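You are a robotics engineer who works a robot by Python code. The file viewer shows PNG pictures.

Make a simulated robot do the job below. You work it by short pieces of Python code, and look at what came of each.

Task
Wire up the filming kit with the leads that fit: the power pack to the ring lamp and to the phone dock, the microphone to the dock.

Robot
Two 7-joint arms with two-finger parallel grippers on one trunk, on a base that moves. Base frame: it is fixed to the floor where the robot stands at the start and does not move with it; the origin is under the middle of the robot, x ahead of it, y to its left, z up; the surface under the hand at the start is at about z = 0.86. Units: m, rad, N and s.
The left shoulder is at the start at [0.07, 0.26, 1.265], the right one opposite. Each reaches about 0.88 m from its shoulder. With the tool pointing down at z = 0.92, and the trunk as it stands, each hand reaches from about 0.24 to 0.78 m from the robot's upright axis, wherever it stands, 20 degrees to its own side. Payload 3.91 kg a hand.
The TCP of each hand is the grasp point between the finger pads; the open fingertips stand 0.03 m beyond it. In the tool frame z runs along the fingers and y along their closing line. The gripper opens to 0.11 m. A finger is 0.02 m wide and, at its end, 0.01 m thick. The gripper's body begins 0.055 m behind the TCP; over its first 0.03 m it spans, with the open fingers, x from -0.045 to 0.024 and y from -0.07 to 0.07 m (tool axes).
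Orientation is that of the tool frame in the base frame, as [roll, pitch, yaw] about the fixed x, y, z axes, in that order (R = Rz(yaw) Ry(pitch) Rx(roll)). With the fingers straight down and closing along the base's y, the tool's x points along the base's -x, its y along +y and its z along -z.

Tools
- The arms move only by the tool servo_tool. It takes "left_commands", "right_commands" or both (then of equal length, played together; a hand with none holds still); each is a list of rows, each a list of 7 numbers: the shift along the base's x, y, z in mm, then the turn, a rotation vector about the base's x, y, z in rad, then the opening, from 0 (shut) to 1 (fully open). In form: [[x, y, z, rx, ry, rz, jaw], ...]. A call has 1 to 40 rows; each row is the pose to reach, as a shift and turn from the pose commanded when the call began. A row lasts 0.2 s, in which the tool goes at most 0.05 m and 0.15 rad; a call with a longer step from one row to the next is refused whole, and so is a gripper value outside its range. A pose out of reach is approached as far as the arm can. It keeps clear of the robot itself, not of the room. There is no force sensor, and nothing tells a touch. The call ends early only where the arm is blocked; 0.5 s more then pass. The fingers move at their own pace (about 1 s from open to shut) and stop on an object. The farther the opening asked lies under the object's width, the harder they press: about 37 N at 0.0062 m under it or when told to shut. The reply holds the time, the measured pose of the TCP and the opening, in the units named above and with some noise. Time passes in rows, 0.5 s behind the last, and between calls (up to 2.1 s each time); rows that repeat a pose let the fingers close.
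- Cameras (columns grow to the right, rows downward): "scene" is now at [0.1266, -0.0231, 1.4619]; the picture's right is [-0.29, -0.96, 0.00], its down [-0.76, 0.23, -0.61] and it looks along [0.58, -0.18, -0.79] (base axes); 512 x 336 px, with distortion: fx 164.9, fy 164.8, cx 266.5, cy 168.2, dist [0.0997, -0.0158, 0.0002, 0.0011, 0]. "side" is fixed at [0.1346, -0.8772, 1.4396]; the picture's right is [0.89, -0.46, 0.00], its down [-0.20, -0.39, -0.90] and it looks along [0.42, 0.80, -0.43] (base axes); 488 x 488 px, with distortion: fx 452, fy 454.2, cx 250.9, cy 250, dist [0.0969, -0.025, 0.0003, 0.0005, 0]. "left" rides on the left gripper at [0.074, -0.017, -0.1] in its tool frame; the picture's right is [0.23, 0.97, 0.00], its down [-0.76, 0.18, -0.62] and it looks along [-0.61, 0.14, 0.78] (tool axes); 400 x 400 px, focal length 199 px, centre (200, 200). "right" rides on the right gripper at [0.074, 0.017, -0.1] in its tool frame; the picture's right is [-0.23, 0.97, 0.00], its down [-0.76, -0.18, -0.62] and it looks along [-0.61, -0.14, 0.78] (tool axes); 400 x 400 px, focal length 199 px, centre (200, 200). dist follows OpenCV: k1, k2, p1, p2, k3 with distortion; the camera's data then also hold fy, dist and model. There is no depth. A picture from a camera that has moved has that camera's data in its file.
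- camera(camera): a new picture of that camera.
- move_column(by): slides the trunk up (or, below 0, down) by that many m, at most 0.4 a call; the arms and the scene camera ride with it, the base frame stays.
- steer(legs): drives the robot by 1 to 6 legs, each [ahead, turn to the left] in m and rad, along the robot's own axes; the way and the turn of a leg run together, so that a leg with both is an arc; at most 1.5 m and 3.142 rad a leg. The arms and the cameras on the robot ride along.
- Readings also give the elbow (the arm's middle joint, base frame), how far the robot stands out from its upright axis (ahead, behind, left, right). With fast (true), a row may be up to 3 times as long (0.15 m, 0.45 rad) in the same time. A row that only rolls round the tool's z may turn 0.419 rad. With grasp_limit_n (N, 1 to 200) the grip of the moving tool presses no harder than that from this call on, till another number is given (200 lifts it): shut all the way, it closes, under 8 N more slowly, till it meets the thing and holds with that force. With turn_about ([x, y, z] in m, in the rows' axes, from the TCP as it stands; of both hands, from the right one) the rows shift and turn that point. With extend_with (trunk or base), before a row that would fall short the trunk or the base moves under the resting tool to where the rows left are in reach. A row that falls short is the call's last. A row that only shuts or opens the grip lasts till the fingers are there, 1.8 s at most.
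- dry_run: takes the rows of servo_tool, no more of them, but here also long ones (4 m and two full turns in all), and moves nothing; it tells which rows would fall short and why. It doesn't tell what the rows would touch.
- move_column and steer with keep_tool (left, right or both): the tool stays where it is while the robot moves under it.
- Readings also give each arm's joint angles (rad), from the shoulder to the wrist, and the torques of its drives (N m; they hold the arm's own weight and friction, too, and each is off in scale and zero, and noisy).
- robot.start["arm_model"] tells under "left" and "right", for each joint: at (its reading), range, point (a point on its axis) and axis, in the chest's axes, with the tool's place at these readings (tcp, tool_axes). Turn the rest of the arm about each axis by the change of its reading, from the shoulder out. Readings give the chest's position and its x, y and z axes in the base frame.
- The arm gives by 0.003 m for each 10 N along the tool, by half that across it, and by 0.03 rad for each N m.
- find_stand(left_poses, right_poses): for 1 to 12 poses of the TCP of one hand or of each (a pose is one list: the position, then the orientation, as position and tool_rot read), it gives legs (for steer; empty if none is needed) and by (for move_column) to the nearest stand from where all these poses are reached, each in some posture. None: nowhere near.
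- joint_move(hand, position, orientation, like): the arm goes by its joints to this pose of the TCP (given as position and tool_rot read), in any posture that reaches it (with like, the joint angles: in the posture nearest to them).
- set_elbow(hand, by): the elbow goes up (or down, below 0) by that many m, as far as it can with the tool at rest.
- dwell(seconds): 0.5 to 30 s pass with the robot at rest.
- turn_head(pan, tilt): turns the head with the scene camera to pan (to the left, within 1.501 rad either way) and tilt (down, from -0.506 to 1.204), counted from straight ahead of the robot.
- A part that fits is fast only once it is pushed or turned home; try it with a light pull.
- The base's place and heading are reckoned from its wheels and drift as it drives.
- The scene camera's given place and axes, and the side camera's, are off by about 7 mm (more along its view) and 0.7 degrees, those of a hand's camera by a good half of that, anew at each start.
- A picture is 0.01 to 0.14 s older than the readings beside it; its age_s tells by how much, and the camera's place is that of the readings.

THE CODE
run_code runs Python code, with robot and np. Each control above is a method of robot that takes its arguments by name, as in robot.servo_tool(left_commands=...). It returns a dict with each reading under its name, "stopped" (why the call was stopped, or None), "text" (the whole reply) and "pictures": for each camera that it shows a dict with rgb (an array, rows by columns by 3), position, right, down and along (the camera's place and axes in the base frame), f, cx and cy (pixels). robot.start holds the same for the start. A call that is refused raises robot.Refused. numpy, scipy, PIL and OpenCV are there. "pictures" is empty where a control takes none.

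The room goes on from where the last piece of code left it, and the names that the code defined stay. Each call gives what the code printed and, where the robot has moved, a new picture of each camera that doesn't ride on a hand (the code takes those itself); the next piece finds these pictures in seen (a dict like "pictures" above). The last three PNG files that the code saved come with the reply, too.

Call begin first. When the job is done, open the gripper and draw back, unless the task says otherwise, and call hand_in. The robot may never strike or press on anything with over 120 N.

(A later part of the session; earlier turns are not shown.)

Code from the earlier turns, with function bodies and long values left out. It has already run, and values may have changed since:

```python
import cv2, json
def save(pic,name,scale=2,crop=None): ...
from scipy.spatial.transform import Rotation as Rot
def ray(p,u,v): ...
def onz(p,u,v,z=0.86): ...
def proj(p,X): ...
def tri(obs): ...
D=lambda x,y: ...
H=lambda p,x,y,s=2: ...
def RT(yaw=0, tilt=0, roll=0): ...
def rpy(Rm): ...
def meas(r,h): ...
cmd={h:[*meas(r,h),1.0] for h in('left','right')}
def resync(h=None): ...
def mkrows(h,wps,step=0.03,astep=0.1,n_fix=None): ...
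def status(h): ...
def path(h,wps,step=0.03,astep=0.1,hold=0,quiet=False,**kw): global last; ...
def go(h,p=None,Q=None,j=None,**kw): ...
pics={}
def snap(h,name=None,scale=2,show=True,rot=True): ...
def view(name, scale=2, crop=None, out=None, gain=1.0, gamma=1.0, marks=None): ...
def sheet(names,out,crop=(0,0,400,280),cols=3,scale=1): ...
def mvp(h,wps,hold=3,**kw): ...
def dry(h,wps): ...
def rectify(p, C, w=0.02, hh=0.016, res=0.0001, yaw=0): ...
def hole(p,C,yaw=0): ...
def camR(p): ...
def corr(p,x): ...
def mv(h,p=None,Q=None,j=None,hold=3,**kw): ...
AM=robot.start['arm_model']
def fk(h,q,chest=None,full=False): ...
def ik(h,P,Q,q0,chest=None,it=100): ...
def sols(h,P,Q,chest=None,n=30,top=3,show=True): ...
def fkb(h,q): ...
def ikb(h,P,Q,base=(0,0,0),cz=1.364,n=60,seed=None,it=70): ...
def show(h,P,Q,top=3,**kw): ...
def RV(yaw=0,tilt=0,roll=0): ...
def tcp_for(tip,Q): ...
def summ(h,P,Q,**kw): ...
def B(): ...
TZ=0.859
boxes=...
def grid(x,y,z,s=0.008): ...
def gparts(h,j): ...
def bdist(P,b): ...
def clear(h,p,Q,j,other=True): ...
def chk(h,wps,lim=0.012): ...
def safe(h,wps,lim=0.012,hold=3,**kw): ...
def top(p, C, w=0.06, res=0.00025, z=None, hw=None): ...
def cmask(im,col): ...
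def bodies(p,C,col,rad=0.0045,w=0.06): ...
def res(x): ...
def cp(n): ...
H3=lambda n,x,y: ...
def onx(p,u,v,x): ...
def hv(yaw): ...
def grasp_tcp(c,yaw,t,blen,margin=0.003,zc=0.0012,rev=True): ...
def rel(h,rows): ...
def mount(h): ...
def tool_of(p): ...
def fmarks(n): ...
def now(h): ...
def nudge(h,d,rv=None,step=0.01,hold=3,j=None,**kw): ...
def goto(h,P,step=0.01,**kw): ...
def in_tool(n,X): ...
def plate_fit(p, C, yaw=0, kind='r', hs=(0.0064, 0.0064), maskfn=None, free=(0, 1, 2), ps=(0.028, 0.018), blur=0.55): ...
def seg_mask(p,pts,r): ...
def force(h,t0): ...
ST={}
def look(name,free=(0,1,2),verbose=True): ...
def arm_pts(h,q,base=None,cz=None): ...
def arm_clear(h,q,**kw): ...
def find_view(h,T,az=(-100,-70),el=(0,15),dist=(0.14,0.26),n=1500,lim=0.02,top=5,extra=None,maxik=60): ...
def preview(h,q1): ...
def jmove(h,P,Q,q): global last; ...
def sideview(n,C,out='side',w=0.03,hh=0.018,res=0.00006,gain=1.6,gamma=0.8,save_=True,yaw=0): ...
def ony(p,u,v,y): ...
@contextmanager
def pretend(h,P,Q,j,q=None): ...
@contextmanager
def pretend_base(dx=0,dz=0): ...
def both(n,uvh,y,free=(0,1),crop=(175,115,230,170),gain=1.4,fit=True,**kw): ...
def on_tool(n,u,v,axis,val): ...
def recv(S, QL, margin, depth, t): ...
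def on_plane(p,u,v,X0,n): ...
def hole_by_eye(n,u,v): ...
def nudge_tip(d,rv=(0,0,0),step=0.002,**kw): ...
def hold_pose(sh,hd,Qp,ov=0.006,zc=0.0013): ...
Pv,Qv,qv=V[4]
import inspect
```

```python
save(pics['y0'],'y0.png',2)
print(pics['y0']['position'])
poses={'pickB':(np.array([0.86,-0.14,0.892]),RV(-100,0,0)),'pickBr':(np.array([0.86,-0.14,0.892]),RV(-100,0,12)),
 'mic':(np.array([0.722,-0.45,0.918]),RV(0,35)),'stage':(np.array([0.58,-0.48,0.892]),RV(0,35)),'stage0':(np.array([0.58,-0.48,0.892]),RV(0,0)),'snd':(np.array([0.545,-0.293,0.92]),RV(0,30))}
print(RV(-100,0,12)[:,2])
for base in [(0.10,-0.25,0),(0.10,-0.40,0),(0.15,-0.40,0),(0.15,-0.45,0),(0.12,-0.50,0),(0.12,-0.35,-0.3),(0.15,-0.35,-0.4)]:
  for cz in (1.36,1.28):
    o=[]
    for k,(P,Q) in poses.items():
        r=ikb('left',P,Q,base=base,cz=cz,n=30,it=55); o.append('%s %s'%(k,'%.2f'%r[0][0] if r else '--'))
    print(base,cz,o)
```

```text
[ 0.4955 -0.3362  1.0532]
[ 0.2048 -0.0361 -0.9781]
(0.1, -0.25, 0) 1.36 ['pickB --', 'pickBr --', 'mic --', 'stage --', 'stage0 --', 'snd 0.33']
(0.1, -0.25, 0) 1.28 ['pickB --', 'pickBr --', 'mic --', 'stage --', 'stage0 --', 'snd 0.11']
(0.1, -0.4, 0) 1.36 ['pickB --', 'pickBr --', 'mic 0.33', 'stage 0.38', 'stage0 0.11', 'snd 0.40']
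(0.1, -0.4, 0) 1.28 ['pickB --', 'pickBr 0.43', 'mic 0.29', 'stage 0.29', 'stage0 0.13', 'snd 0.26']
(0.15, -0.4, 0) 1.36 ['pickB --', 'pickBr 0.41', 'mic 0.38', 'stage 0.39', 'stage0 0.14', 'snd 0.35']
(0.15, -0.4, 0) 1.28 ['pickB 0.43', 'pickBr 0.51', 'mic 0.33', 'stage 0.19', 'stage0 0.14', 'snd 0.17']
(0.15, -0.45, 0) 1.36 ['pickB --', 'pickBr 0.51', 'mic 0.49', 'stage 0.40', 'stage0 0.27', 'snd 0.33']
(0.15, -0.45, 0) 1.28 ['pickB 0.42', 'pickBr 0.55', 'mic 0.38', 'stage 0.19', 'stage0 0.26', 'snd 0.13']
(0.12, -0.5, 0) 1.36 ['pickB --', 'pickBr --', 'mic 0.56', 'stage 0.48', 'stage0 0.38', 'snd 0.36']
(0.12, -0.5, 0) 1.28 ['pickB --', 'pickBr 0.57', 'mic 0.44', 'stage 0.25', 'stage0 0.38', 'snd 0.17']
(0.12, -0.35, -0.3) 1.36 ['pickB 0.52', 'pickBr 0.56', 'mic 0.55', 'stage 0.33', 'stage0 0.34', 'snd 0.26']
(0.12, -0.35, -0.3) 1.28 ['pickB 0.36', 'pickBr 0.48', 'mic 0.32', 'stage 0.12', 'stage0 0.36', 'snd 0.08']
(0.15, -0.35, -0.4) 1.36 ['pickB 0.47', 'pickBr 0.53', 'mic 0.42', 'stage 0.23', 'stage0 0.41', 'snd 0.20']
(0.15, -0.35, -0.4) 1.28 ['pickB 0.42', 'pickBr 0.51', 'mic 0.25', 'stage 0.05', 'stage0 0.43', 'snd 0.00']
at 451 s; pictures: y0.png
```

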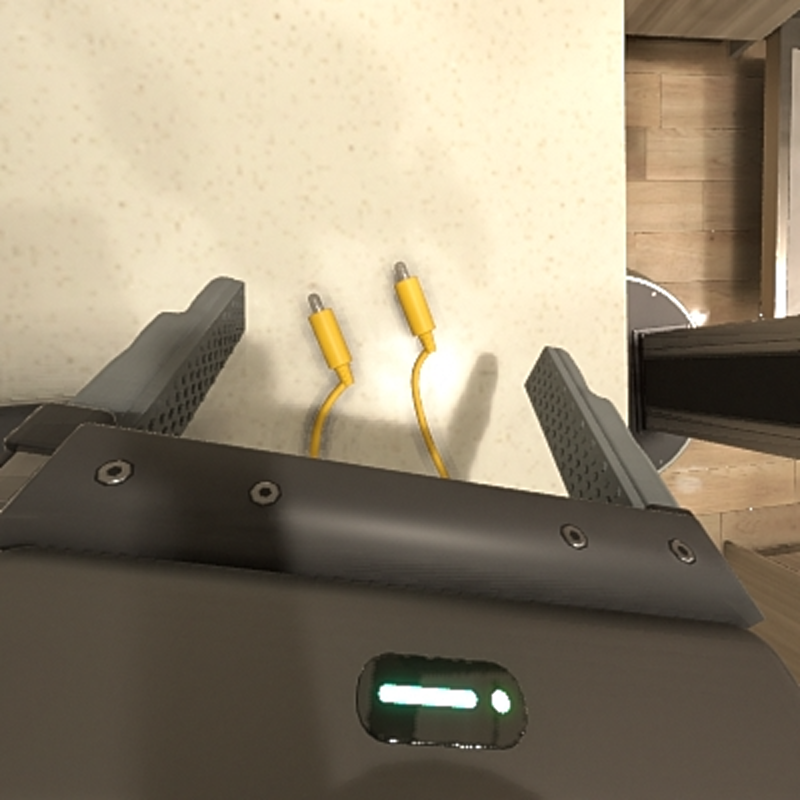

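```python
safe('left',[([0.50,-0.20,1.06],None),([0.42,-0.12,1.18],RV(0,20))])
print(status('left'))
o=show('right',np.array([0.38,-0.52,1.12]),RV(30,30),**B())
o=show('right',np.array([0.38,-0.52,1.12]),cmd['right'][1],**B())
r=robot.turn_head(pan=-0.8,tilt=0.9); last=r
p=robot.camera(camera='scene')['pictures']['scene']; p['cam']='scene'; pics['hr2']=p; view('hr2',2)
```

```text
clear mm: [(40.6, 'fing/dock'), (49.2, 'fing/phone'), (64.8, 'cam/phone')]
dry: every row is in reach
left p=[ 0.4198 -0.1219  1.18  ] err_mm=[-0.2 -1.9  0. ] rot_err=[ 0.004 -0.002  0.001] gap=0.0278 q=[2.053, 0.274, -1.958, 2.101, -1.197, -0.068, 0.19] elbow=[0.3183, 0.0929, 1.5229]
left p=[ 0.4198 -0.1219  1.18  ] err_mm=[-0.2 -1.9  0. ] rot_err=[ 0.004 -0.002  0.001] gap=0.0278 q=[2.053, 0.274, -1.958, 2.101, -1.197, -0.068, 0.19] elbow=[0.3183, 0.0929, 1.5229]
right [ 0.38 -0.52  1.12] 
    0.10 [-0.92  2.33  0.52  2.41 -0.52 -0.45 -0.83] [ 0.24 -0.77  1.5 ]
    0.09 [ 1.89  1.01 -2.04  2.42 -0.95 -0.43 -0.78] [ 0.23 -0.81  1.42]
    0.09 [ 2.11 -0.18  2.41  2.42  1.14 -0.41 -1.  ] [ 0.33 -0.46  1.53]
right [ 0.38 -0.52  1.12] 
    0.42 [-0.16  0.61  0.27  2.09 -0.84  0.27  0.06] [-0.01 -0.74  1.05]
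    0.41 [ 1.14  1.28 -2.13  2.1   0.73  0.28  0.31] [ 0.13 -0.86  1.29]
    0.41 [ 0.59  1.32 -1.42  2.11  0.49  0.3   0.27] [ 0.09 -0.87  1.26]
at 455 s; pictures: scene, side, hr2.png
```

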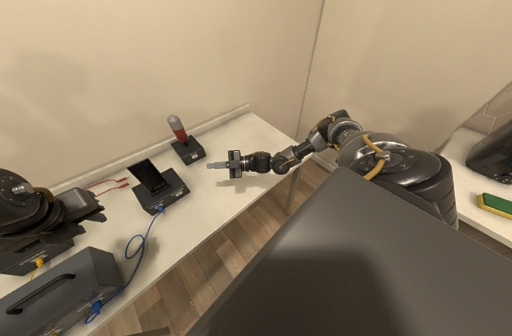

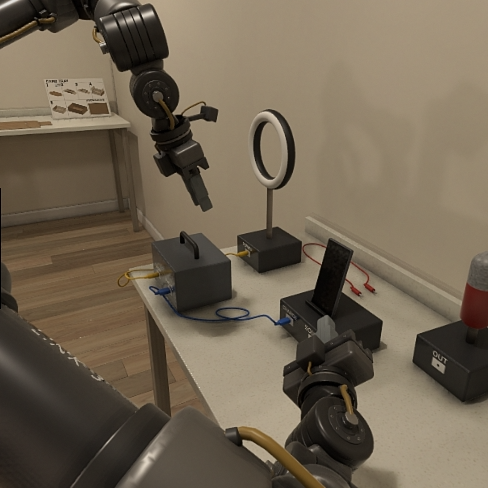

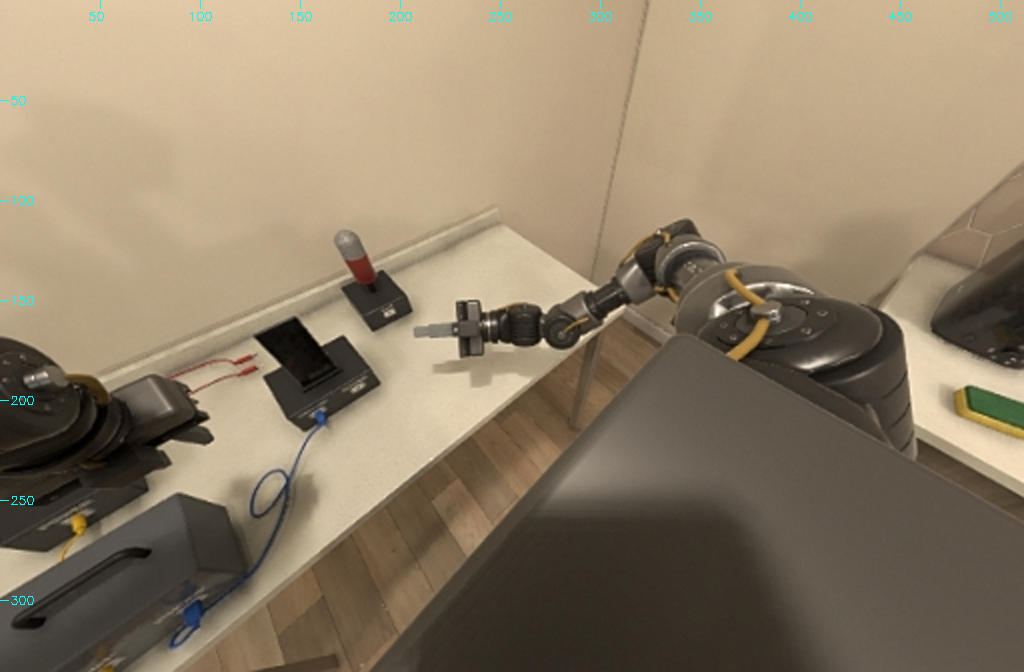

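```python
p=pics['hr2']
print('counter corner',onz(p,440,152,0.9),onz(p,458,215,0.9),'leg',onz(p,288,214,0),'wall corner',onz(p,315,155,0))
def sweep(legs):
    x,y,th=last['robot x, y, heading']; x0,y0,t0=x,y,th
    W={}
    for h in('left','right'):
        P,Q,j=cmd[h]; W[h+'G']=(np.vstack(list(gparts(h,j).values()))@Q.T+P,0); W[h+'A']=(arm_pts(h,last[h+'_joint angles']),0.065)
    worst={}
    for a,t in legs:
        for i in range(20):
            x+=a/20*np.cos(th+t/40); y+=a/20*np.sin(th+t/40); th+=t/20
            Rz=Rot.from_euler('z',th-t0).as_matrix()
            for k,(X,r) in W.items():
                Y=(X-[x0,y0,0])@Rz.T+[x,y,0]
                d=min((bdist(Y,b).min()-r,n) for n,b in boxes.items())
                if d<worst.get(k,(9,)): worst[k]=d
        print('leg end',round(x,3),round(y,3),round(th,3),'right arm y min',Y[:,1].min().round(2),Y[np.argmin(Y[:,1])].round(2))
    print(worst)
legs=[[0.11,-0.66],[0.11,0.33]]
sweep(legs)
```

```text
counter corner [-0.1287 -1.3756  0.9   ] [-0.2702 -1.0404  0.9   ] leg [ 0.3611 -0.9208  0.    ] wall corner [ 0.6449 -1.7617  0.    ]
leg end 0.026 -0.287 -0.629 right arm y min -0.88 [-0.09 -0.88  1.2 ]
leg end 0.124 -0.336 -0.299 right arm y min -0.94 [ 0.21 -0.94  1.2 ]
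{'leftG': (np.float64(0.11902715737050992), 'phone'), 'leftA': (np.float64(0.23661998706462284), 'ring'), 'rightG': (np.float64(0.07742243137893179), 'table'), 'rightA': (np.float64(0.12128931653278902), 'table')}
at 455 s; pictures: none, as the robot has not moved
```

```python
last=robot.turn_head(pan=0.2,tilt=0.9)
last=robot.steer(legs=legs); print(last['stopped'],last['robot x, y, heading'],last['chest position']); resync()
print(status('left')); print(status('right'))
snap('left','q0')
```

```text
None [0.1302, -0.3323, -0.3] [0.1262, -0.3346, 1.3598]
left p=[ 0.6387 -0.368   1.1802] err_mm=[0. 0. 0.] rot_err=[0. 0. 0.] gap=0.0278 q=[2.049, 0.274, -1.958, 2.101, -1.197, -0.07, 0.19] elbow=[0.6095, -0.1297, 1.5224]
right p=[ 0.5913 -0.6994  1.0507] err_mm=[0. 0. 0.] rot_err=[0. 0. 0.] gap=0.0 q=[0.908, 0.946, -1.784, 1.724, 0.634, 0.253, 0.382] elbow=[0.2154, -0.9377, 1.2022]
at 461 s; pictures: scene, side, q0.png
```

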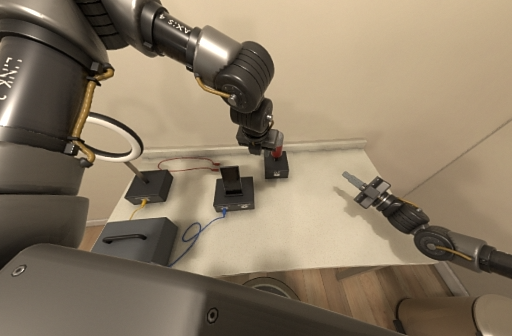

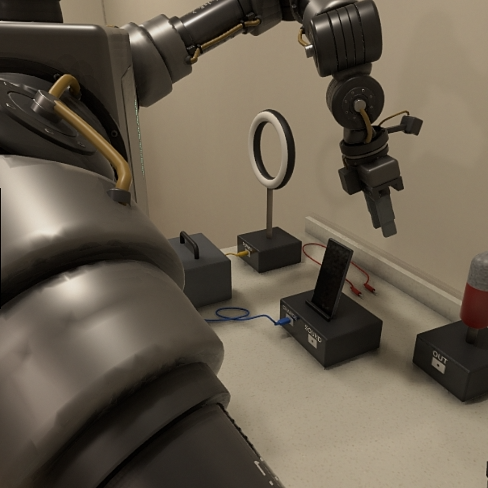

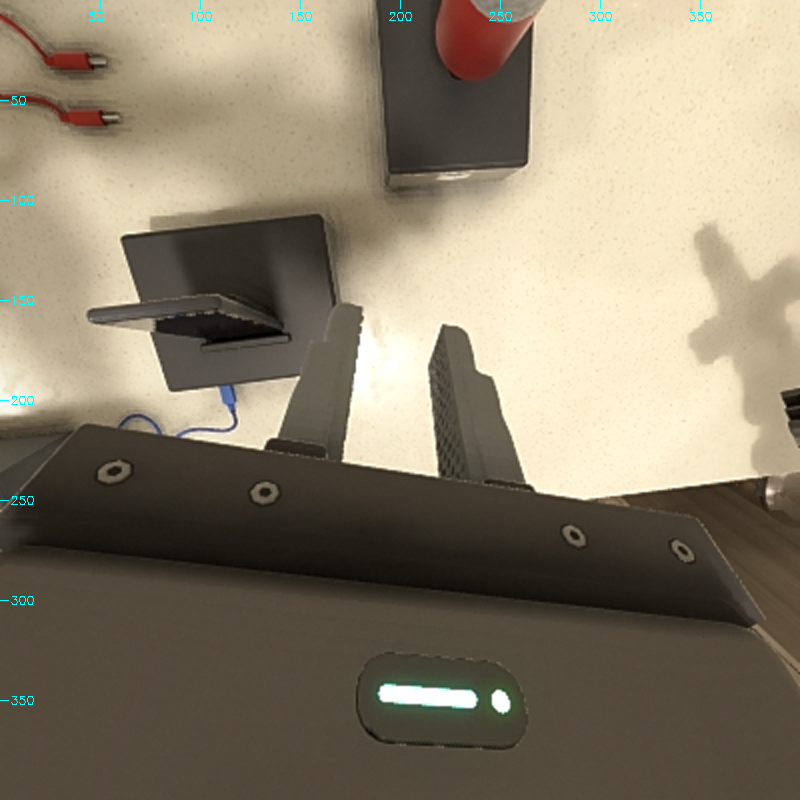

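```python
p=cp('q0')
for nm,u,v,z in [('dock BL',60.5,118.5,.924),('dock BR',160.5,107,.924),('dock FL',85,195.5,.924),('mic FL',193.5,86.5,.924),('mic FR',264,82.5,.924),('plugB',36,30.5,.864),('plugA',43,58.5,.864),('blue',114,193,.902)]:
    print(nm,onz(p,u,v,z))
p=cp('i9l')
for nm,u,v,z in [('dock FL',151.5,122.5,.924),('dock FR',342,165.5,.924),('blue',199,142,.902)]:
    print('old',nm,onz(p,u,v,z))
view('q0',5,(0,0,280,200),out='q0z')
```

```text
dock BL [ 0.7205 -0.1613  0.924 ]
dock BR [ 0.7202 -0.3306  0.924 ]
dock FL [ 0.5829 -0.1608  0.924 ]
mic FL [ 0.7455 -0.3911  0.924 ]
mic FR [ 0.7394 -0.513   0.924 ]
plugB [ 0.8686 -0.1356  0.864 ]
plugA [ 0.8276 -0.1325  0.864 ]
blue [ 0.5748 -0.2068  0.902 ]
old dock FL [ 0.581 -0.164  0.924]
old dock FR [ 0.5793 -0.3373  0.924 ]
old blue [ 0.5769 -0.2058  0.902 ]
at 461 s; pictures: q0z.png
```

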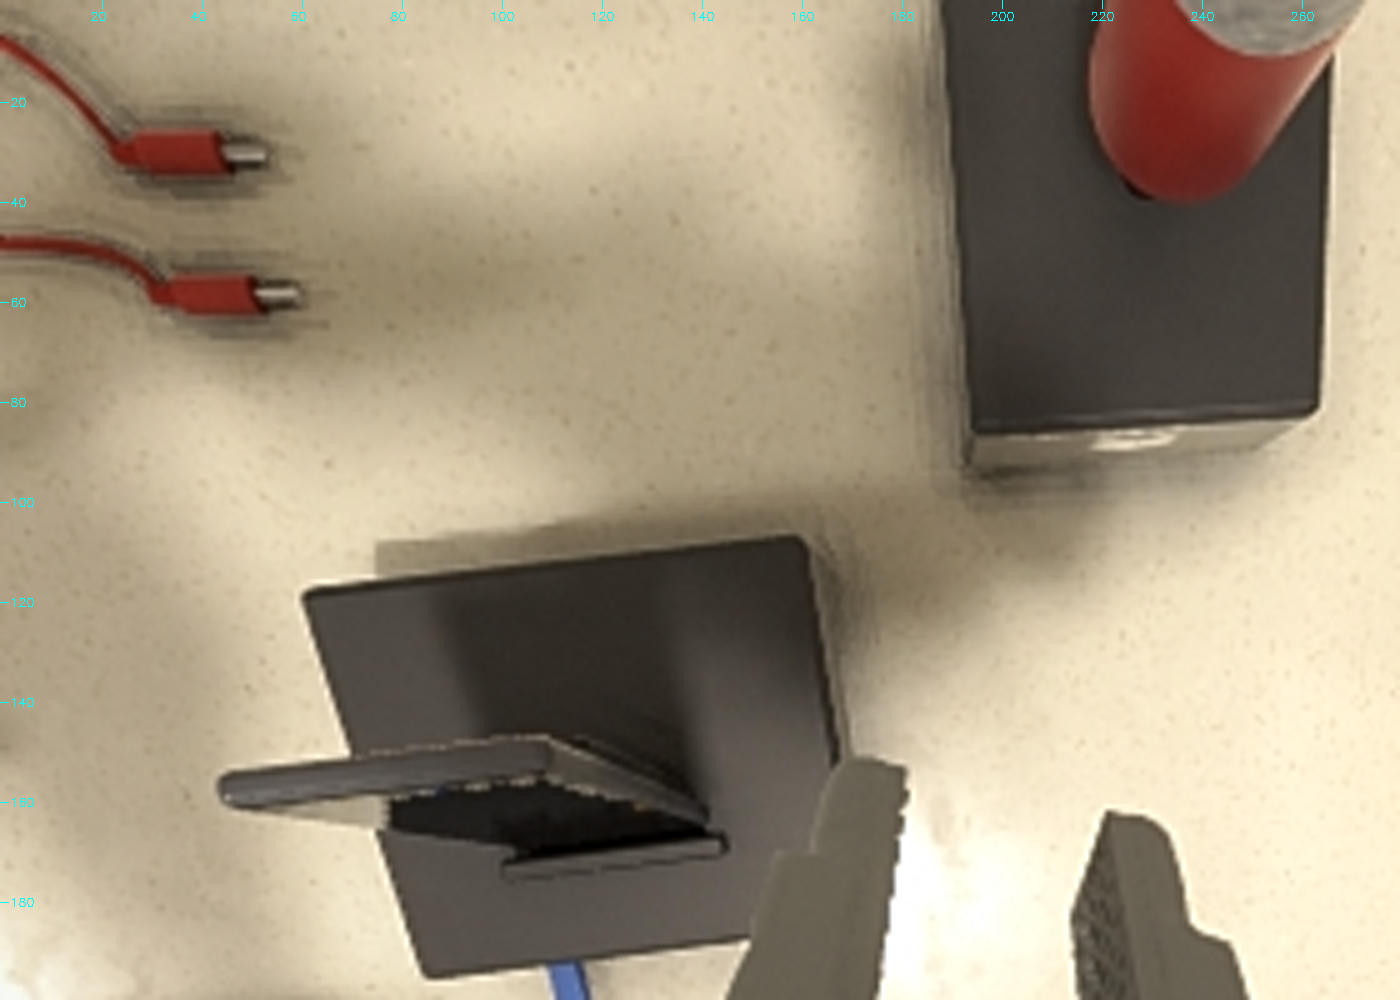

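```python
p=cp('q0')
for nm,a,b in [('B',(26,30.5),(53,30.5)),('A',(34,58.5),(60,58.5))]:
    A_,B_=onz(p,*a,.864),onz(p,*b,.864); d=B_-A_; print(nm,A_,B_,np.degrees(np.arctan2(d[1],d[0])),np.linalg.norm(d))
boxes['micb']=([0.738,-0.515,0.859],[0.85,-0.39,0.925]); boxes['mic']=([0.765,-0.478,0.92],[0.82,-0.42,1.1])
Q1=RV(-100,0,10)
for P in ([0.79,-0.15,1.14],[0.815,-0.135,0.98],[0.822,-0.135,0.892]):
    o=show('left',np.array(P),Q1,top=1,seed=last['left_joint angles'],**B()); print(arm_clear('left',o[0][1]),clear('left',np.array(P),Q1,0.33)[:3])
wps=[([0.72,-0.27,1.17],RV(-60,10,5)),([0.79,-0.15,1.14],Q1,0.33),([0.805,-0.14,1.0],Q1)]
chk('left',wps); dry('left',wps)
```

```text
B [ 0.8699 -0.1193  0.864 ] [ 0.8662 -0.1636  0.864 ] -94.80502993987712 0.04445722286996324
A [ 0.829  -0.1172  0.864 ] [ 0.825  -0.1615  0.864 ] -95.24823601297797 0.04449744001789048
left [ 0.79 -0.15  1.14] 
    0.33 [ 2.    0.74 -2.18  1.69 -1.14  0.13 -2.1 ] [0.61 0.04 1.47]
(np.float64(0.11018415025324793), 'ring') [(np.float64(0.08370214421893718), 'body', 'wall'), (np.float64(0.09316073338778619), 'back', 'wall'), (np.float64(0.10784436199644905), 'back', 'ring')]
left [ 0.815 -0.135  0.98 ] 
    0.49 [ 1.58  0.73 -2.05  1.42 -0.98 -0.05 -2.31] [0.63 0.03 1.35]
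(np.float64(-7.55666066480365e-05), 'ring') [(np.float64(0.05870214421893727), 'body', 'wall'), (np.float64(0.06780033248012984), 'back', 'phone'), (np.float64(0.06816073338778628), 'back', 'wall')]
left [ 0.822 -0.135  0.892] 
    0.57 [ 1.36  0.66 -2.    1.19 -0.86 -0.07 -2.44] [0.63 0.   1.28]
(np.float64(-0.008671990836148426), 'ring') [(np.float64(-0.0014324287916902545), 'fing', 'table'), (np.float64(0.02976055858771516), 'body', 'dock'), (np.float64(0.036968508337301684), 'fing', 'rail')]
clear mm: [(61.2, 'back/phone'), (64.8, 'body/phone'), (68.7, 'body/wall')]
dry: every row is in reach
at 461 s; pictures: scene, side
```

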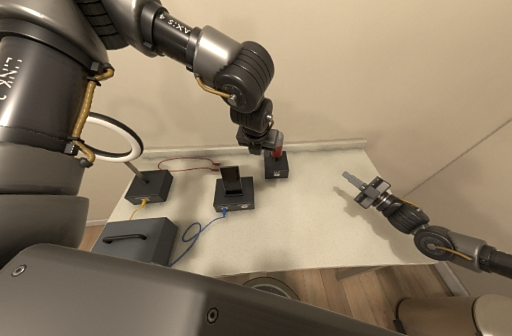

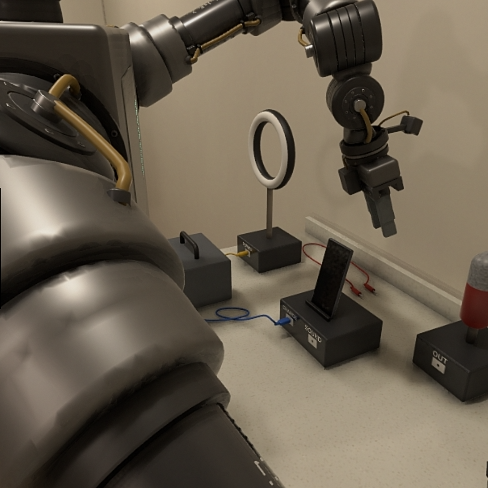

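```python
Q1=RV(-95,0,8)
safe('left',[([0.72,-0.27,1.17],RV(-60,10,5)),([0.79,-0.16,1.15],Q1,0.33)])
print(arm_clear('left',last['left_joint angles']))
snap('left','q1')
```

```text
clear mm: [(84.6, 'body/wall'), (87.0, 'fing/phone'), (93.5, 'back/wall')]
dry: every row is in reach
left p=[ 0.7905 -0.1603  1.1502] err_mm=[ 0.5 -0.3  0.2] rot_err=[0.001 0.001 0.002] gap=0.0369 q=[2.03, 0.677, -2.218, 1.63, -1.14, 0.208, -2.014] elbow=[0.6066, 0.0201, 1.4777]
(np.float64(0.11025258704454105), 'wall')
at 464 s; pictures: scene, side, q1.png
```

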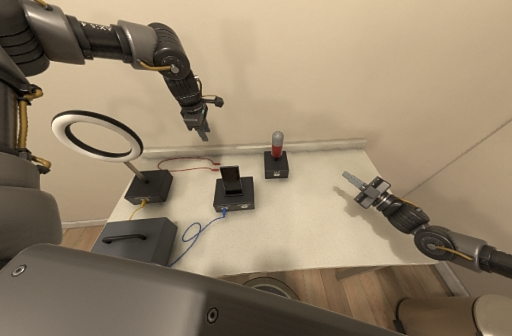

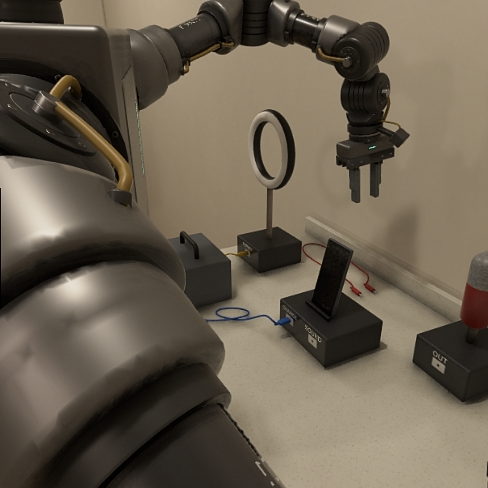

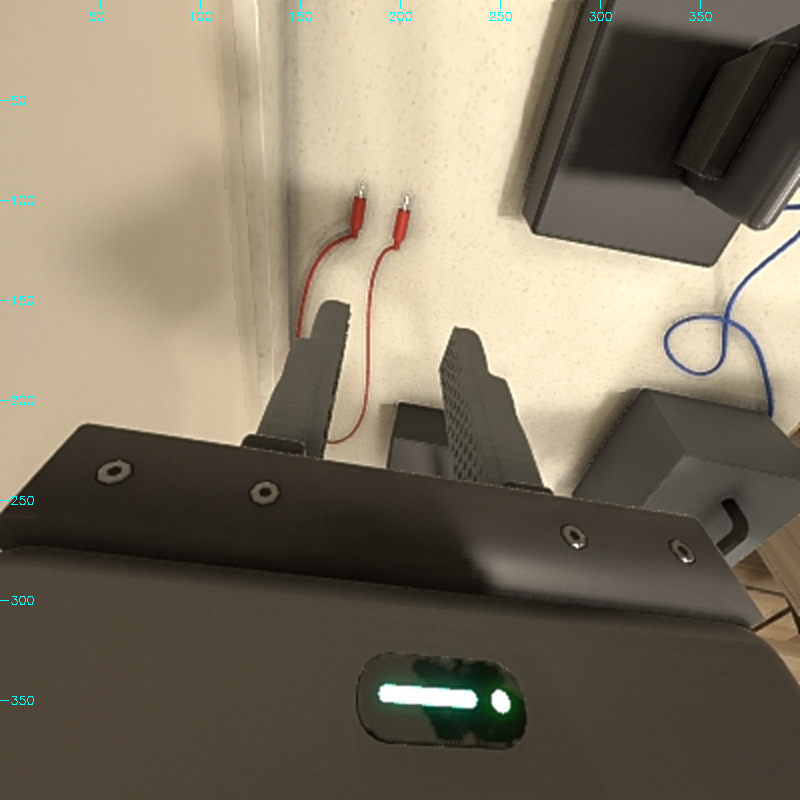

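```python
p=cp('q1')
print('rail foot',onz(p,142.5,50,TZ),onz(p,144,150,TZ))
print(tri([(cp('q0'),53,30.5),(p,181.5,91)]),tri([(cp('q0'),60,58.5),(p,203.5,96)]))
for b in bodies(p,np.array([0.845,-0.14,0.865]),'r',rad=0.004): print(b)
last=robot.set_elbow(hand='left',by=0.06); print(last['stopped'],status('left'))
view('q1',6,(100,50,230,170),out='q1z')
```

```text
rail foot [ 0.9325 -0.2151  0.859 ] [ 0.9355 -0.0377  0.859 ]
(array([ 0.8596, -0.1694,  0.8778]), [array([-0.2,  0.5]), array([-0.3, -0.4])]) (array([ 0.8206, -0.1673,  0.8767]), [array([-0. ,  0.1]), array([-0. , -0.1])])
{'c': array([ 0.8651, -0.1392,  0.865 ]), 'ang': np.float64(84.24915011217269), 'size': array([10.7424, 27.2636]), 'uv': array([178.2739, 107.1043])}
{'c': array([ 0.8237, -0.1361,  0.865 ]), 'ang': np.float64(85.53767180716677), 'size': array([10.515 , 26.5431]), 'uv': array([199.9691, 112.9425])}
None left p=[ 0.7917 -0.1595  1.1497] err_mm=[ 1.7  0.5 -0.3] rot_err=[-0.001  0.001  0.002] gap=0.0369 q=[2.168, 0.567, -2.539, 1.672, -0.86, 0.304, -1.908] elbow=[0.5955, -0.0086, 1.5238]
at 466 s; pictures: scene, side, q1z.png
```

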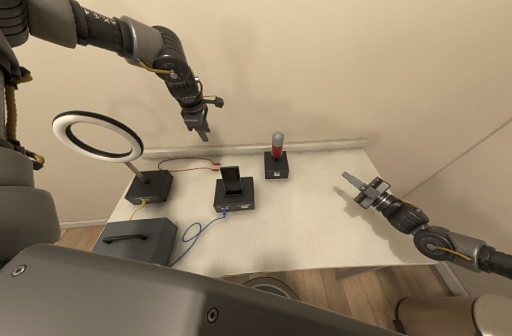

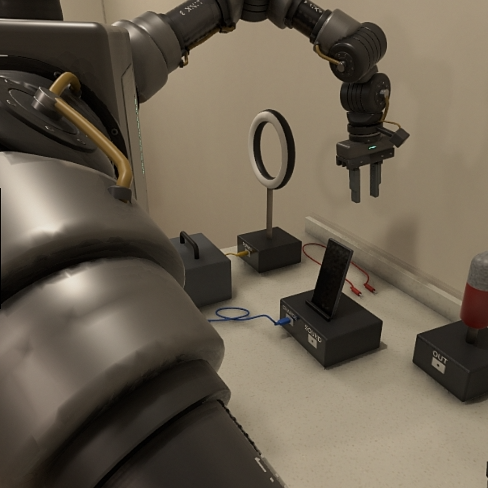

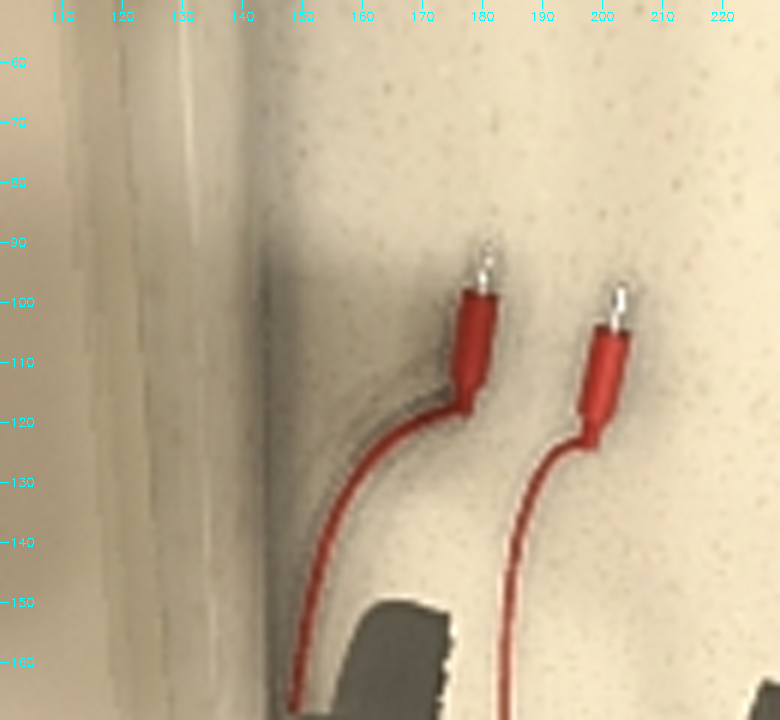

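```python
boxes['rail']=([0.925,-0.95,0.859],[0.97,0.28,0.89]); boxes['wall']=([0.955,-2,0],[1.2,2,3])
def follow(h,wps):
    # predicts joints by least-norm tracking from the present posture
    q=np.array(last[h+'_joint angles']); b=B(); Rz=Rot.from_euler('z',b['base'][2]).as_matrix(); c=np.array([b['base'][0],b['base'][1],b['cz']]); worst=(9,)
    for P,Q,j in mkrows(h,wps,0.01,0.04):
        P_=Rz.T@(P-c); Q_=Rz.T@Q
        for k in range(3):
            p,Rm,pts,axs=fkb(h,q[None]); e=np.r_[P_-p[0],0.3*Rot.from_matrix(Q_@Rm[0].T).as_rotvec()]
            J=np.concatenate([np.cross(axs[0],p[0]-pts[0]),0.3*axs[0]],1).T; q=q+J.T@np.linalg.solve(J@J.T+1e-5*np.eye(6),e)
        worst=min(worst,arm_clear(h,q))
    rg=np.array(AM[h]['range'])
    print('q',q.round(2),'margin %.2f'%np.minimum(q-rg[:,0],rg[:,1]-q).min(),'elbow',(Rz@pts[0,3]+c).round(3),'worst',round(worst[0],3),worst[1]); return q
for c in ([0.824,-0.136],[0.865,-0.139]):
  for t,r in [(0,8),(-10,8),(-15,8),(-15,0)]:
    Q=RV(-95,t,r); P=tcp_for([*c,0.864],Q); print(c,t,r,clear('left',P,Q,0.33)[1:3]); follow('left',[(P+[0,0,0.1],Q),(P,Q)])
```

```text
[0.824, -0.136] 0 8 [(np.float64(0.02731971025906537), 'body', 'dock'), (np.float64(0.047667581666314546), 'back', 'dock')]
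q [ 1.57  0.5  -2.57  1.24 -0.53  0.15 -2.02] margin -0.01 elbow [ 0.648 -0.046  1.333] worst 0.027 ring
[0.824, -0.136] -10 8 [(np.float64(0.021737197602718184), 'body', 'dock'), (np.float64(0.04052221062235296), 'back', 'dock')]
q [ 1.56  0.37 -2.62  1.2  -0.67  0.12 -1.93] margin -0.05 elbow [ 0.652 -0.092  1.331] worst 0.049 phone
[0.824, -0.136] -15 8 [(np.float64(0.020767317516224713), 'body', 'dock'), (np.float64(0.03614887160448063), 'back', 'dock')]
q [ 1.55  0.31 -2.64  1.17 -0.74  0.12 -1.89] margin -0.08 elbow [ 0.652 -0.117  1.326] worst 0.044 phone
[0.824, -0.136] -15 0 [(np.float64(0.03335876963125479), 'body', 'dock'), (np.float64(0.052325590678795754), 'back', 'dock')]
q [ 1.51  0.25 -2.68  0.98 -0.77  0.38 -1.99] margin -0.12 elbow [ 0.649 -0.137  1.31 ] worst 0.07 phone
[0.865, -0.139] 0 8 [(np.float64(0.028807703542401364), 'body', 'wall'), (np.float64(0.02889201552547345), 'fing', 'rail')]
q [ 1.51  0.43 -2.58  1.   -0.53  0.31 -2.07] margin -0.01 elbow [ 0.649 -0.072  1.313] worst 0.041 ring
[0.865, -0.139] -10 8 [(np.float64(0.029989316999061846), 'fing', 'rail'), (np.float64(0.03105806231452335), 'body', 'wall')]
q [ 1.5   0.31 -2.64  0.95 -0.66  0.28 -2.  ] margin -0.07 elbow [ 0.65  -0.116  1.308] worst 0.062 wall
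[0.865, -0.139] -15 8 [(np.float64(0.029968226294828166), 'fing', 'rail'), (np.float64(0.03207194309750183), 'body', 'wall')]
q [ 1.49  0.24 -2.68  0.9  -0.72  0.29 -1.98] margin -0.11 elbow [ 0.647 -0.139  1.301] worst 0.063 wall
[0.865, -0.139] -15 0 [(np.float64(0.01839539502587384), 'body', 'wall'), (np.float64(0.02380053755123901), 'back', 'wall')]
q [ 1.4   0.15 -2.79  0.61 -0.75  0.63 -2.07] margin -0.22 elbow [ 0.637 -0.168  1.268] worst 0.033 wall
at 466 s; pictures: none, as the robot has not moved
```

```python
QB=RV(-95,-8,4); PB=tcp_for([0.865,-0.139,0.863],QB)
safe('left',[(PB+[-0.012,0,0.15],QB,0.25)]); print(arm_clear('left',last['left_joint angles']))
follow('left',[(PB+[0,0,0.045],QB)])
if arm_clear('left',last['left_joint angles'])[0]>0.05:
    safe('left',[(PB+[0,0,0.045],QB)],step=0.015); print(arm_clear('left',last['left_joint angles']))
snap('left','q2',show=False); p=cp('q2')
for b in bodies(p,np.array([0.845,-0.14,0.865]),'r',rad=0.004): print(b)
view('q2',3,(0,0,400,280))
```

```text
clear mm: [(35.9, 'body/wall'), (43.0, 'back/wall'), (72.0, 'fing/wall')]
dry: every row is in reach
left p=[ 0.8528 -0.1421  1.0422] err_mm=[ 2.2  0.9 -0.4] rot_err=[ 0.004 -0.003 -0.004] gap=0.0277 q=[1.773, 0.466, -2.353, 1.162, -1.063, 0.283, -2.204] elbow=[0.6408, -0.0632, 1.4032]
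(np.float64(0.053544293614341265), 'wall')
q [ 1.54  0.39 -2.38  0.92 -0.92  0.29 -2.24] margin 0.18 elbow [ 0.652 -0.092  1.322] worst 0.046 wall
clear mm: [(23.9, 'body/wall'), (31.0, 'back/wall'), (41.4, 'fing/rail')]
dry: every row is in reach
left p=[ 0.864  -0.1427  0.9359] err_mm=[ 1.4  0.3 -1.7] rot_err=[ 0.004 -0.    -0.002] gap=0.0277 q=[1.475, 0.387, -2.234, 0.812, -1.018, 0.236, -2.368] elbow=[0.6452, -0.0949, 1.3069]
(np.float64(0.041221334281376254), 'wall')
{'c': array([ 0.8648, -0.1344,  0.865 ]), 'ang': np.float64(85.47461977781734), 'size': array([10.9598, 28.5094]), 'uv': array([204.6931, 143.6702])}
{'c': array([ 0.8229, -0.1306,  0.865 ]), 'ang': np.float64(86.29233119895741), 'size': array([11.5828, 29.012 ]), 'uv': array([247.6277, 154.7383])}
at 470 s; pictures: scene, side, q2.png
```

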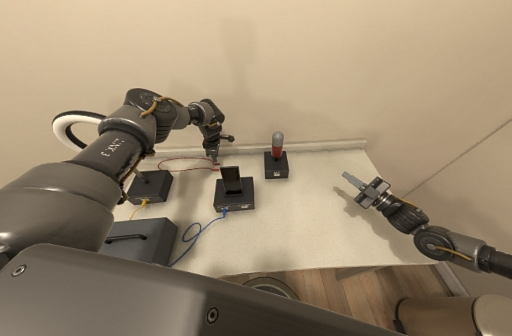

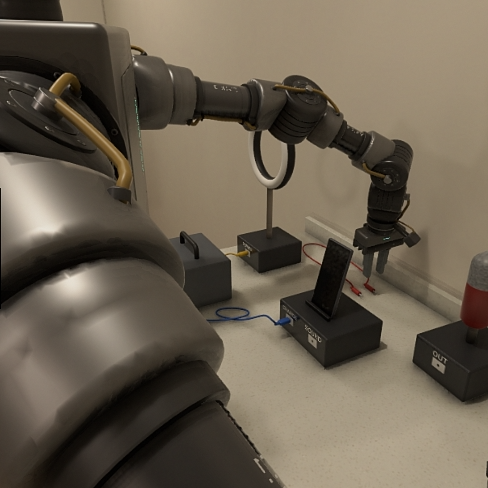

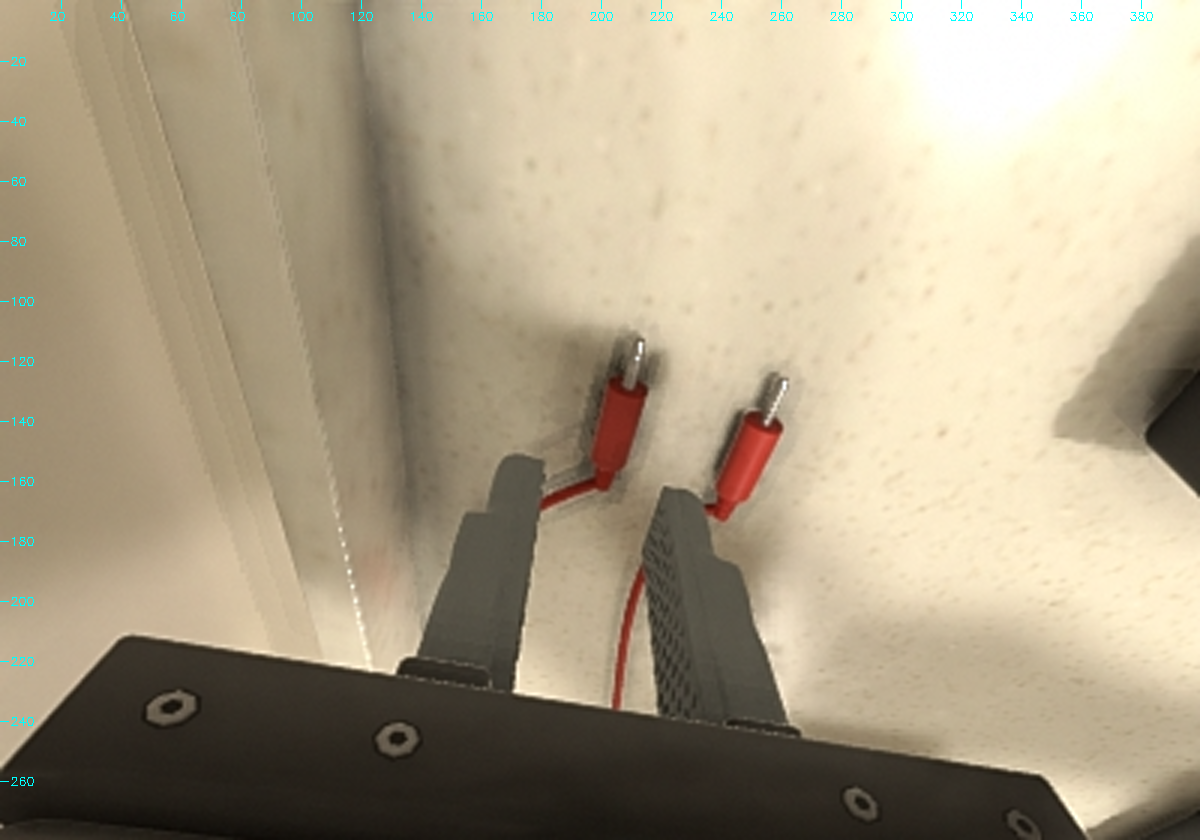

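```python
safe('left',[(cmd['left'][0]+[-0.042,0,0.0],None)],step=0.012); print(arm_clear('left',last['left_joint angles']))
snap('left','q3',show=False)
b2=bodies(cp('q2'),np.array([0.845,-0.14,0.865]),'r',rad=0.004); b3=bodies(cp('q3'),np.array([0.845,-0.14,0.865]),'r',rad=0.004)
for a,b in zip(b2,b3): print(b['c'],tri([(cp('q2'),*a['uv']),(cp('q3'),*b['uv'])]))
def planez(n1,n2,C,w=0.03,zs=np.arange(0.845,0.885,0.001)):
    out=[]
    for z in zs:
        ims=[]
        for n in(n1,n2):
            g=top(cp(n),np.array([C[0],C[1],z]),w)[0].astype(np.float32).mean(2); g=g-cv2.GaussianBlur(g,(0,0),10); ims.append(g/g.std())
        r=cv2.matchTemplate(ims[0],ims[1][12:-12,12:-12],cv2.TM_CCOEFF_NORMED); out.append((r[6:19,12].max(),r[12,6:19].max(),r[12,12],z))
    return np.array(out)
o=planez('q2','q3',(0.84,-0.195)); print(o[np.argmax(o[:,0])],o[np.argmax(o[:,1])],o[np.argmax(o[:,2])])
view('q3',3,(0,0,400,280))
```

```text
clear mm: [(37.9, 'body/wall'), (45.0, 'back/wall'), (46.0, 'fing/table')]
dry: every row is in reach
left p=[ 0.8231 -0.1428  0.9365] err_mm=[ 2.5  0.2 -1.1] rot_err=[ 0.004 -0.     0.   ] gap=0.0277 q=[1.513, 0.513, -2.152, 1.134, -1.056, 0.052, -2.241] elbow=[0.6447, -0.0466, 1.3207]
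(np.float64(0.03234270150635944), 'ring')
[ 0.8654 -0.1345  0.865 ] (array([ 0.8648, -0.136 ,  0.8676]), [array([ 0. , -0.1]), array([-0. ,  0.1])])
[ 0.8242 -0.1308  0.865 ] (array([ 0.8242, -0.1337,  0.8701]), [array([ 0. , -0.1]), array([-0. ,  0.1])])
[0.5547 0.5186 0.5068 0.865 ] [0.5504 0.5637 0.5504 0.863 ] [0.5504 0.5637 0.5504 0.863 ]
at 471 s; pictures: scene, side, q3.png
```

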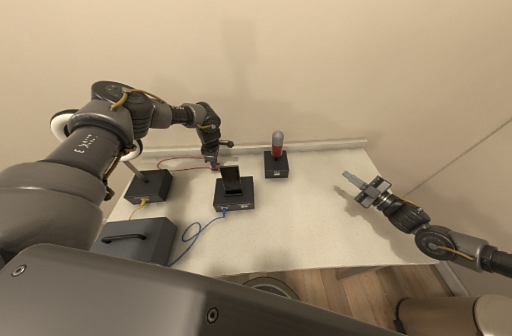

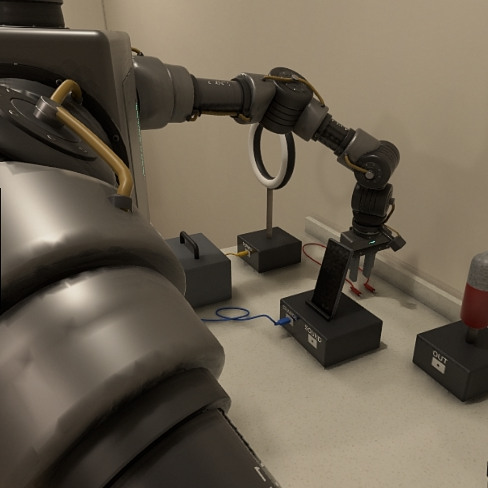

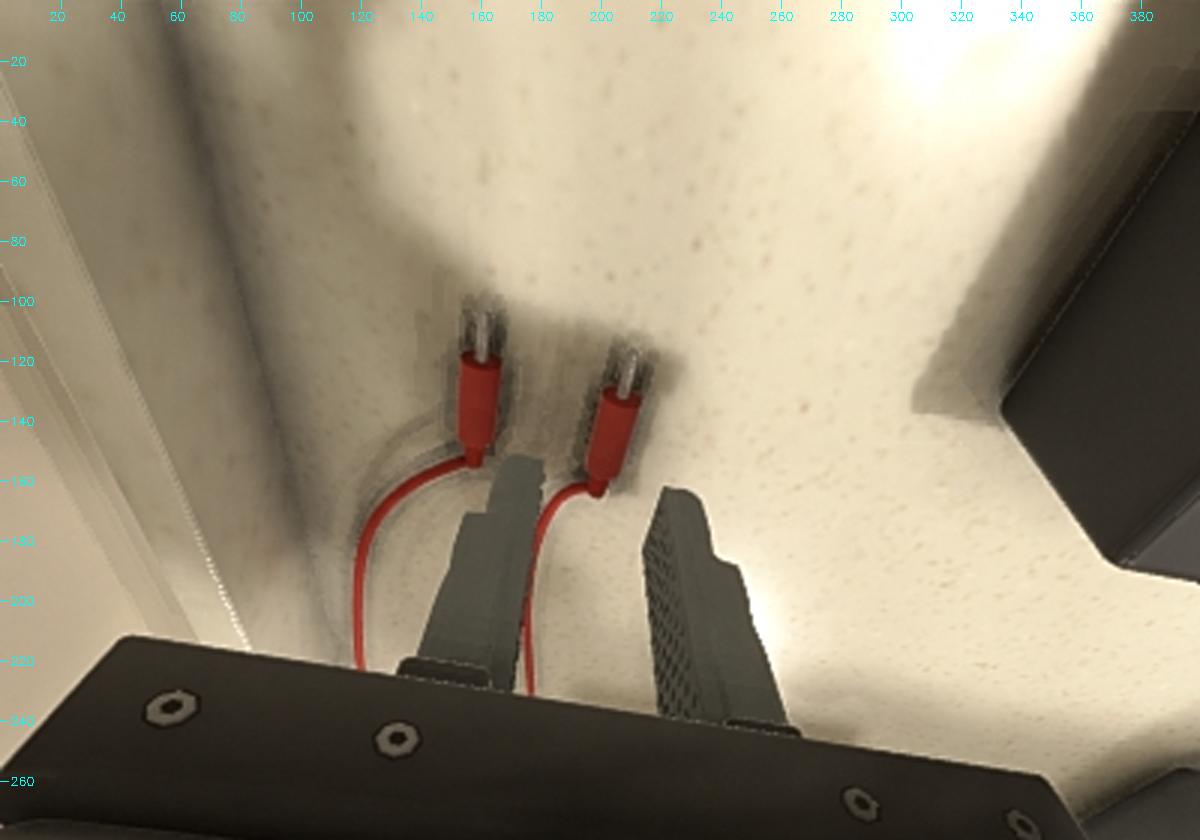

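```python
PB=tcp_for([0.865,-0.137,0.867],QB)
safe('left',[(PB+[-0.001,0,0.04],QB)],step=0.012)
goto('left',PB+[0,0,0.014]); t0=np.array(last['left_joint torques']); print(arm_clear('left',last['left_joint angles']))
for dz in (0.005,0.004,0.003):
    nudge('left',[0,0,-dz],step=0.003); print(now('left')[0],force('left',t0).round(1))
snap('left','q4',show=False); view('q4',6,(130,90,290,220),marks=fmarks('q4'))
b=bodies(cp('q4'),np.array([0.865,-0.137,0.868]),'r',rad=0.004); print(b)
```

```text
clear mm: [(24.9, 'body/wall'), (32.0, 'back/wall'), (41.8, 'fing/rail')]
dry: every row is in reach
left p=[ 0.8627 -0.1416  0.936 ] err_mm=[ 1.1 -0.6 -0.6] rot_err=[ 0.004 -0.     0.   ] gap=0.0277 q=[1.478, 0.403, -2.204, 0.829, -1.038, 0.211, -2.379] elbow=[0.646, -0.0889, 1.3057]
at [ 0.8625 -0.1397  0.9118] err mm [-0.1  1.3  1.1] tq [25.49, 1.3, 3.6, -2.25, -0.18, -0.27, 0.01]
(np.float64(0.04175860515211599), 'wall')
[ 0.864  -0.1394  0.9052] [-0.1  0.1  0.1]
[ 0.8654 -0.1383  0.9025] [-0.   0.1 -0.5]
[ 0.864  -0.14    0.8989] [ 0.   0.1 -0.1]
[{'c': array([ 0.8653, -0.1368,  0.868 ]), 'ang': np.float64(84.6903975226274), 'size': array([10.5959, 28.8139]), 'uv': array([200.4725, 166.6706])}, {'c': array([ 0.824 , -0.1355,  0.868 ]), 'ang': np.float64(87.22578830221488), 'size': array([11.8763, 23.7665]), 'uv': array([252.5242, 176.9691])}]
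at 477 s; pictures: scene, side, q4.png
```

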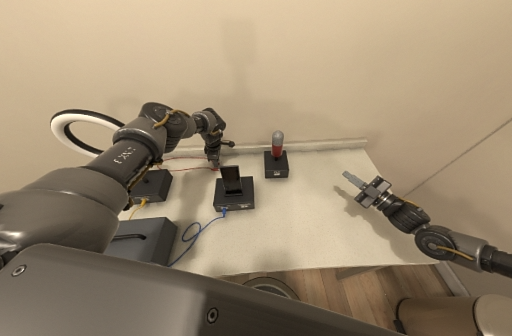

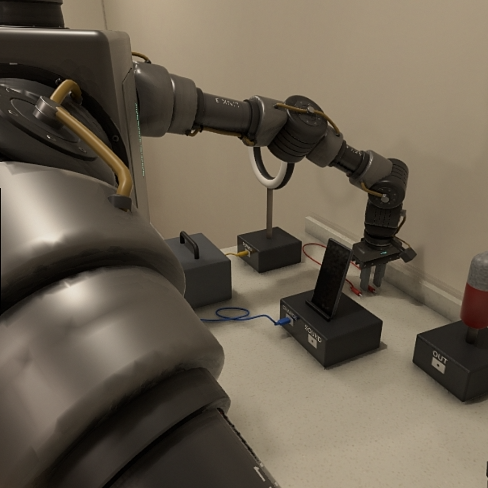

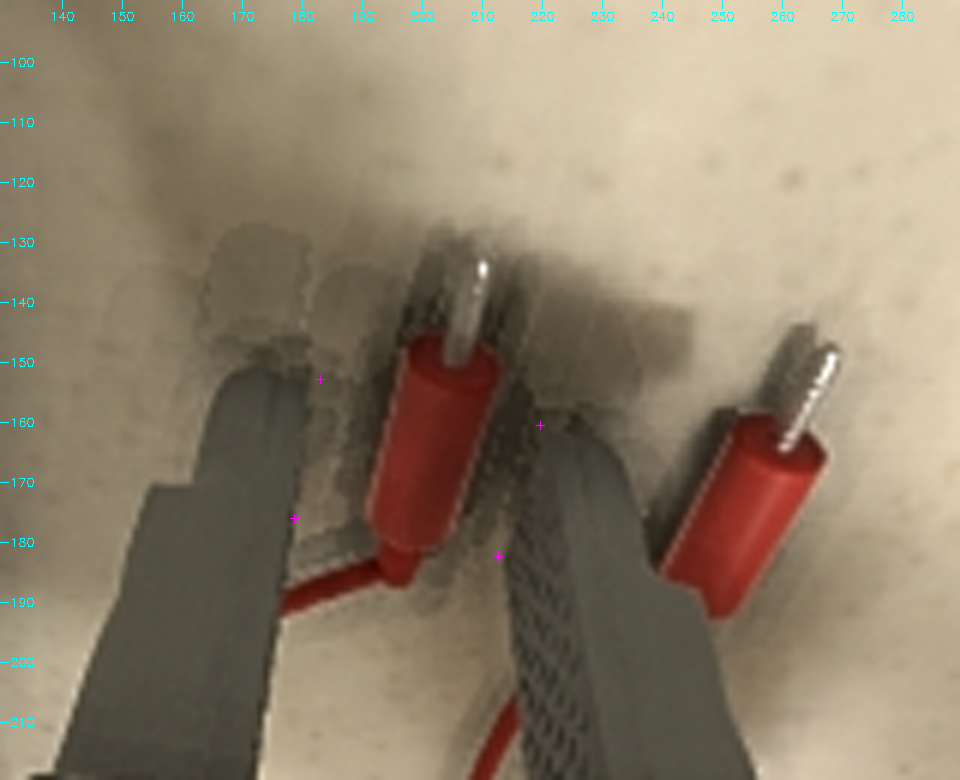

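```python
for k in range(4):
    nudge('left',[0,0,-0.0015],step=0.002); F=force('left',t0); print(now('left')[0],cmd['left'][0],F.round(1))
    if abs(F[2])>2.5: break
snap('left','q5',show=False); view('q5',6,(130,90,290,220),marks=fmarks('q5'))
```

```text
[ 0.8637 -0.1391  0.8973] [ 0.8624 -0.1398  0.8974] [ 0.4 -0.3 -2.1]
[ 0.864  -0.1403  0.8955] [ 0.8624 -0.1398  0.8959] [-0.   0.5  0.2]
[ 0.8638 -0.1388  0.8935] [ 0.8624 -0.1398  0.8944] [ 0.2  0.4 -0.1]
[ 0.8641 -0.1396  0.8941] [ 0.8624 -0.1398  0.8929] [-0.2 -0.4 -0.9]
at 481 s; pictures: scene, side, q5.png
```

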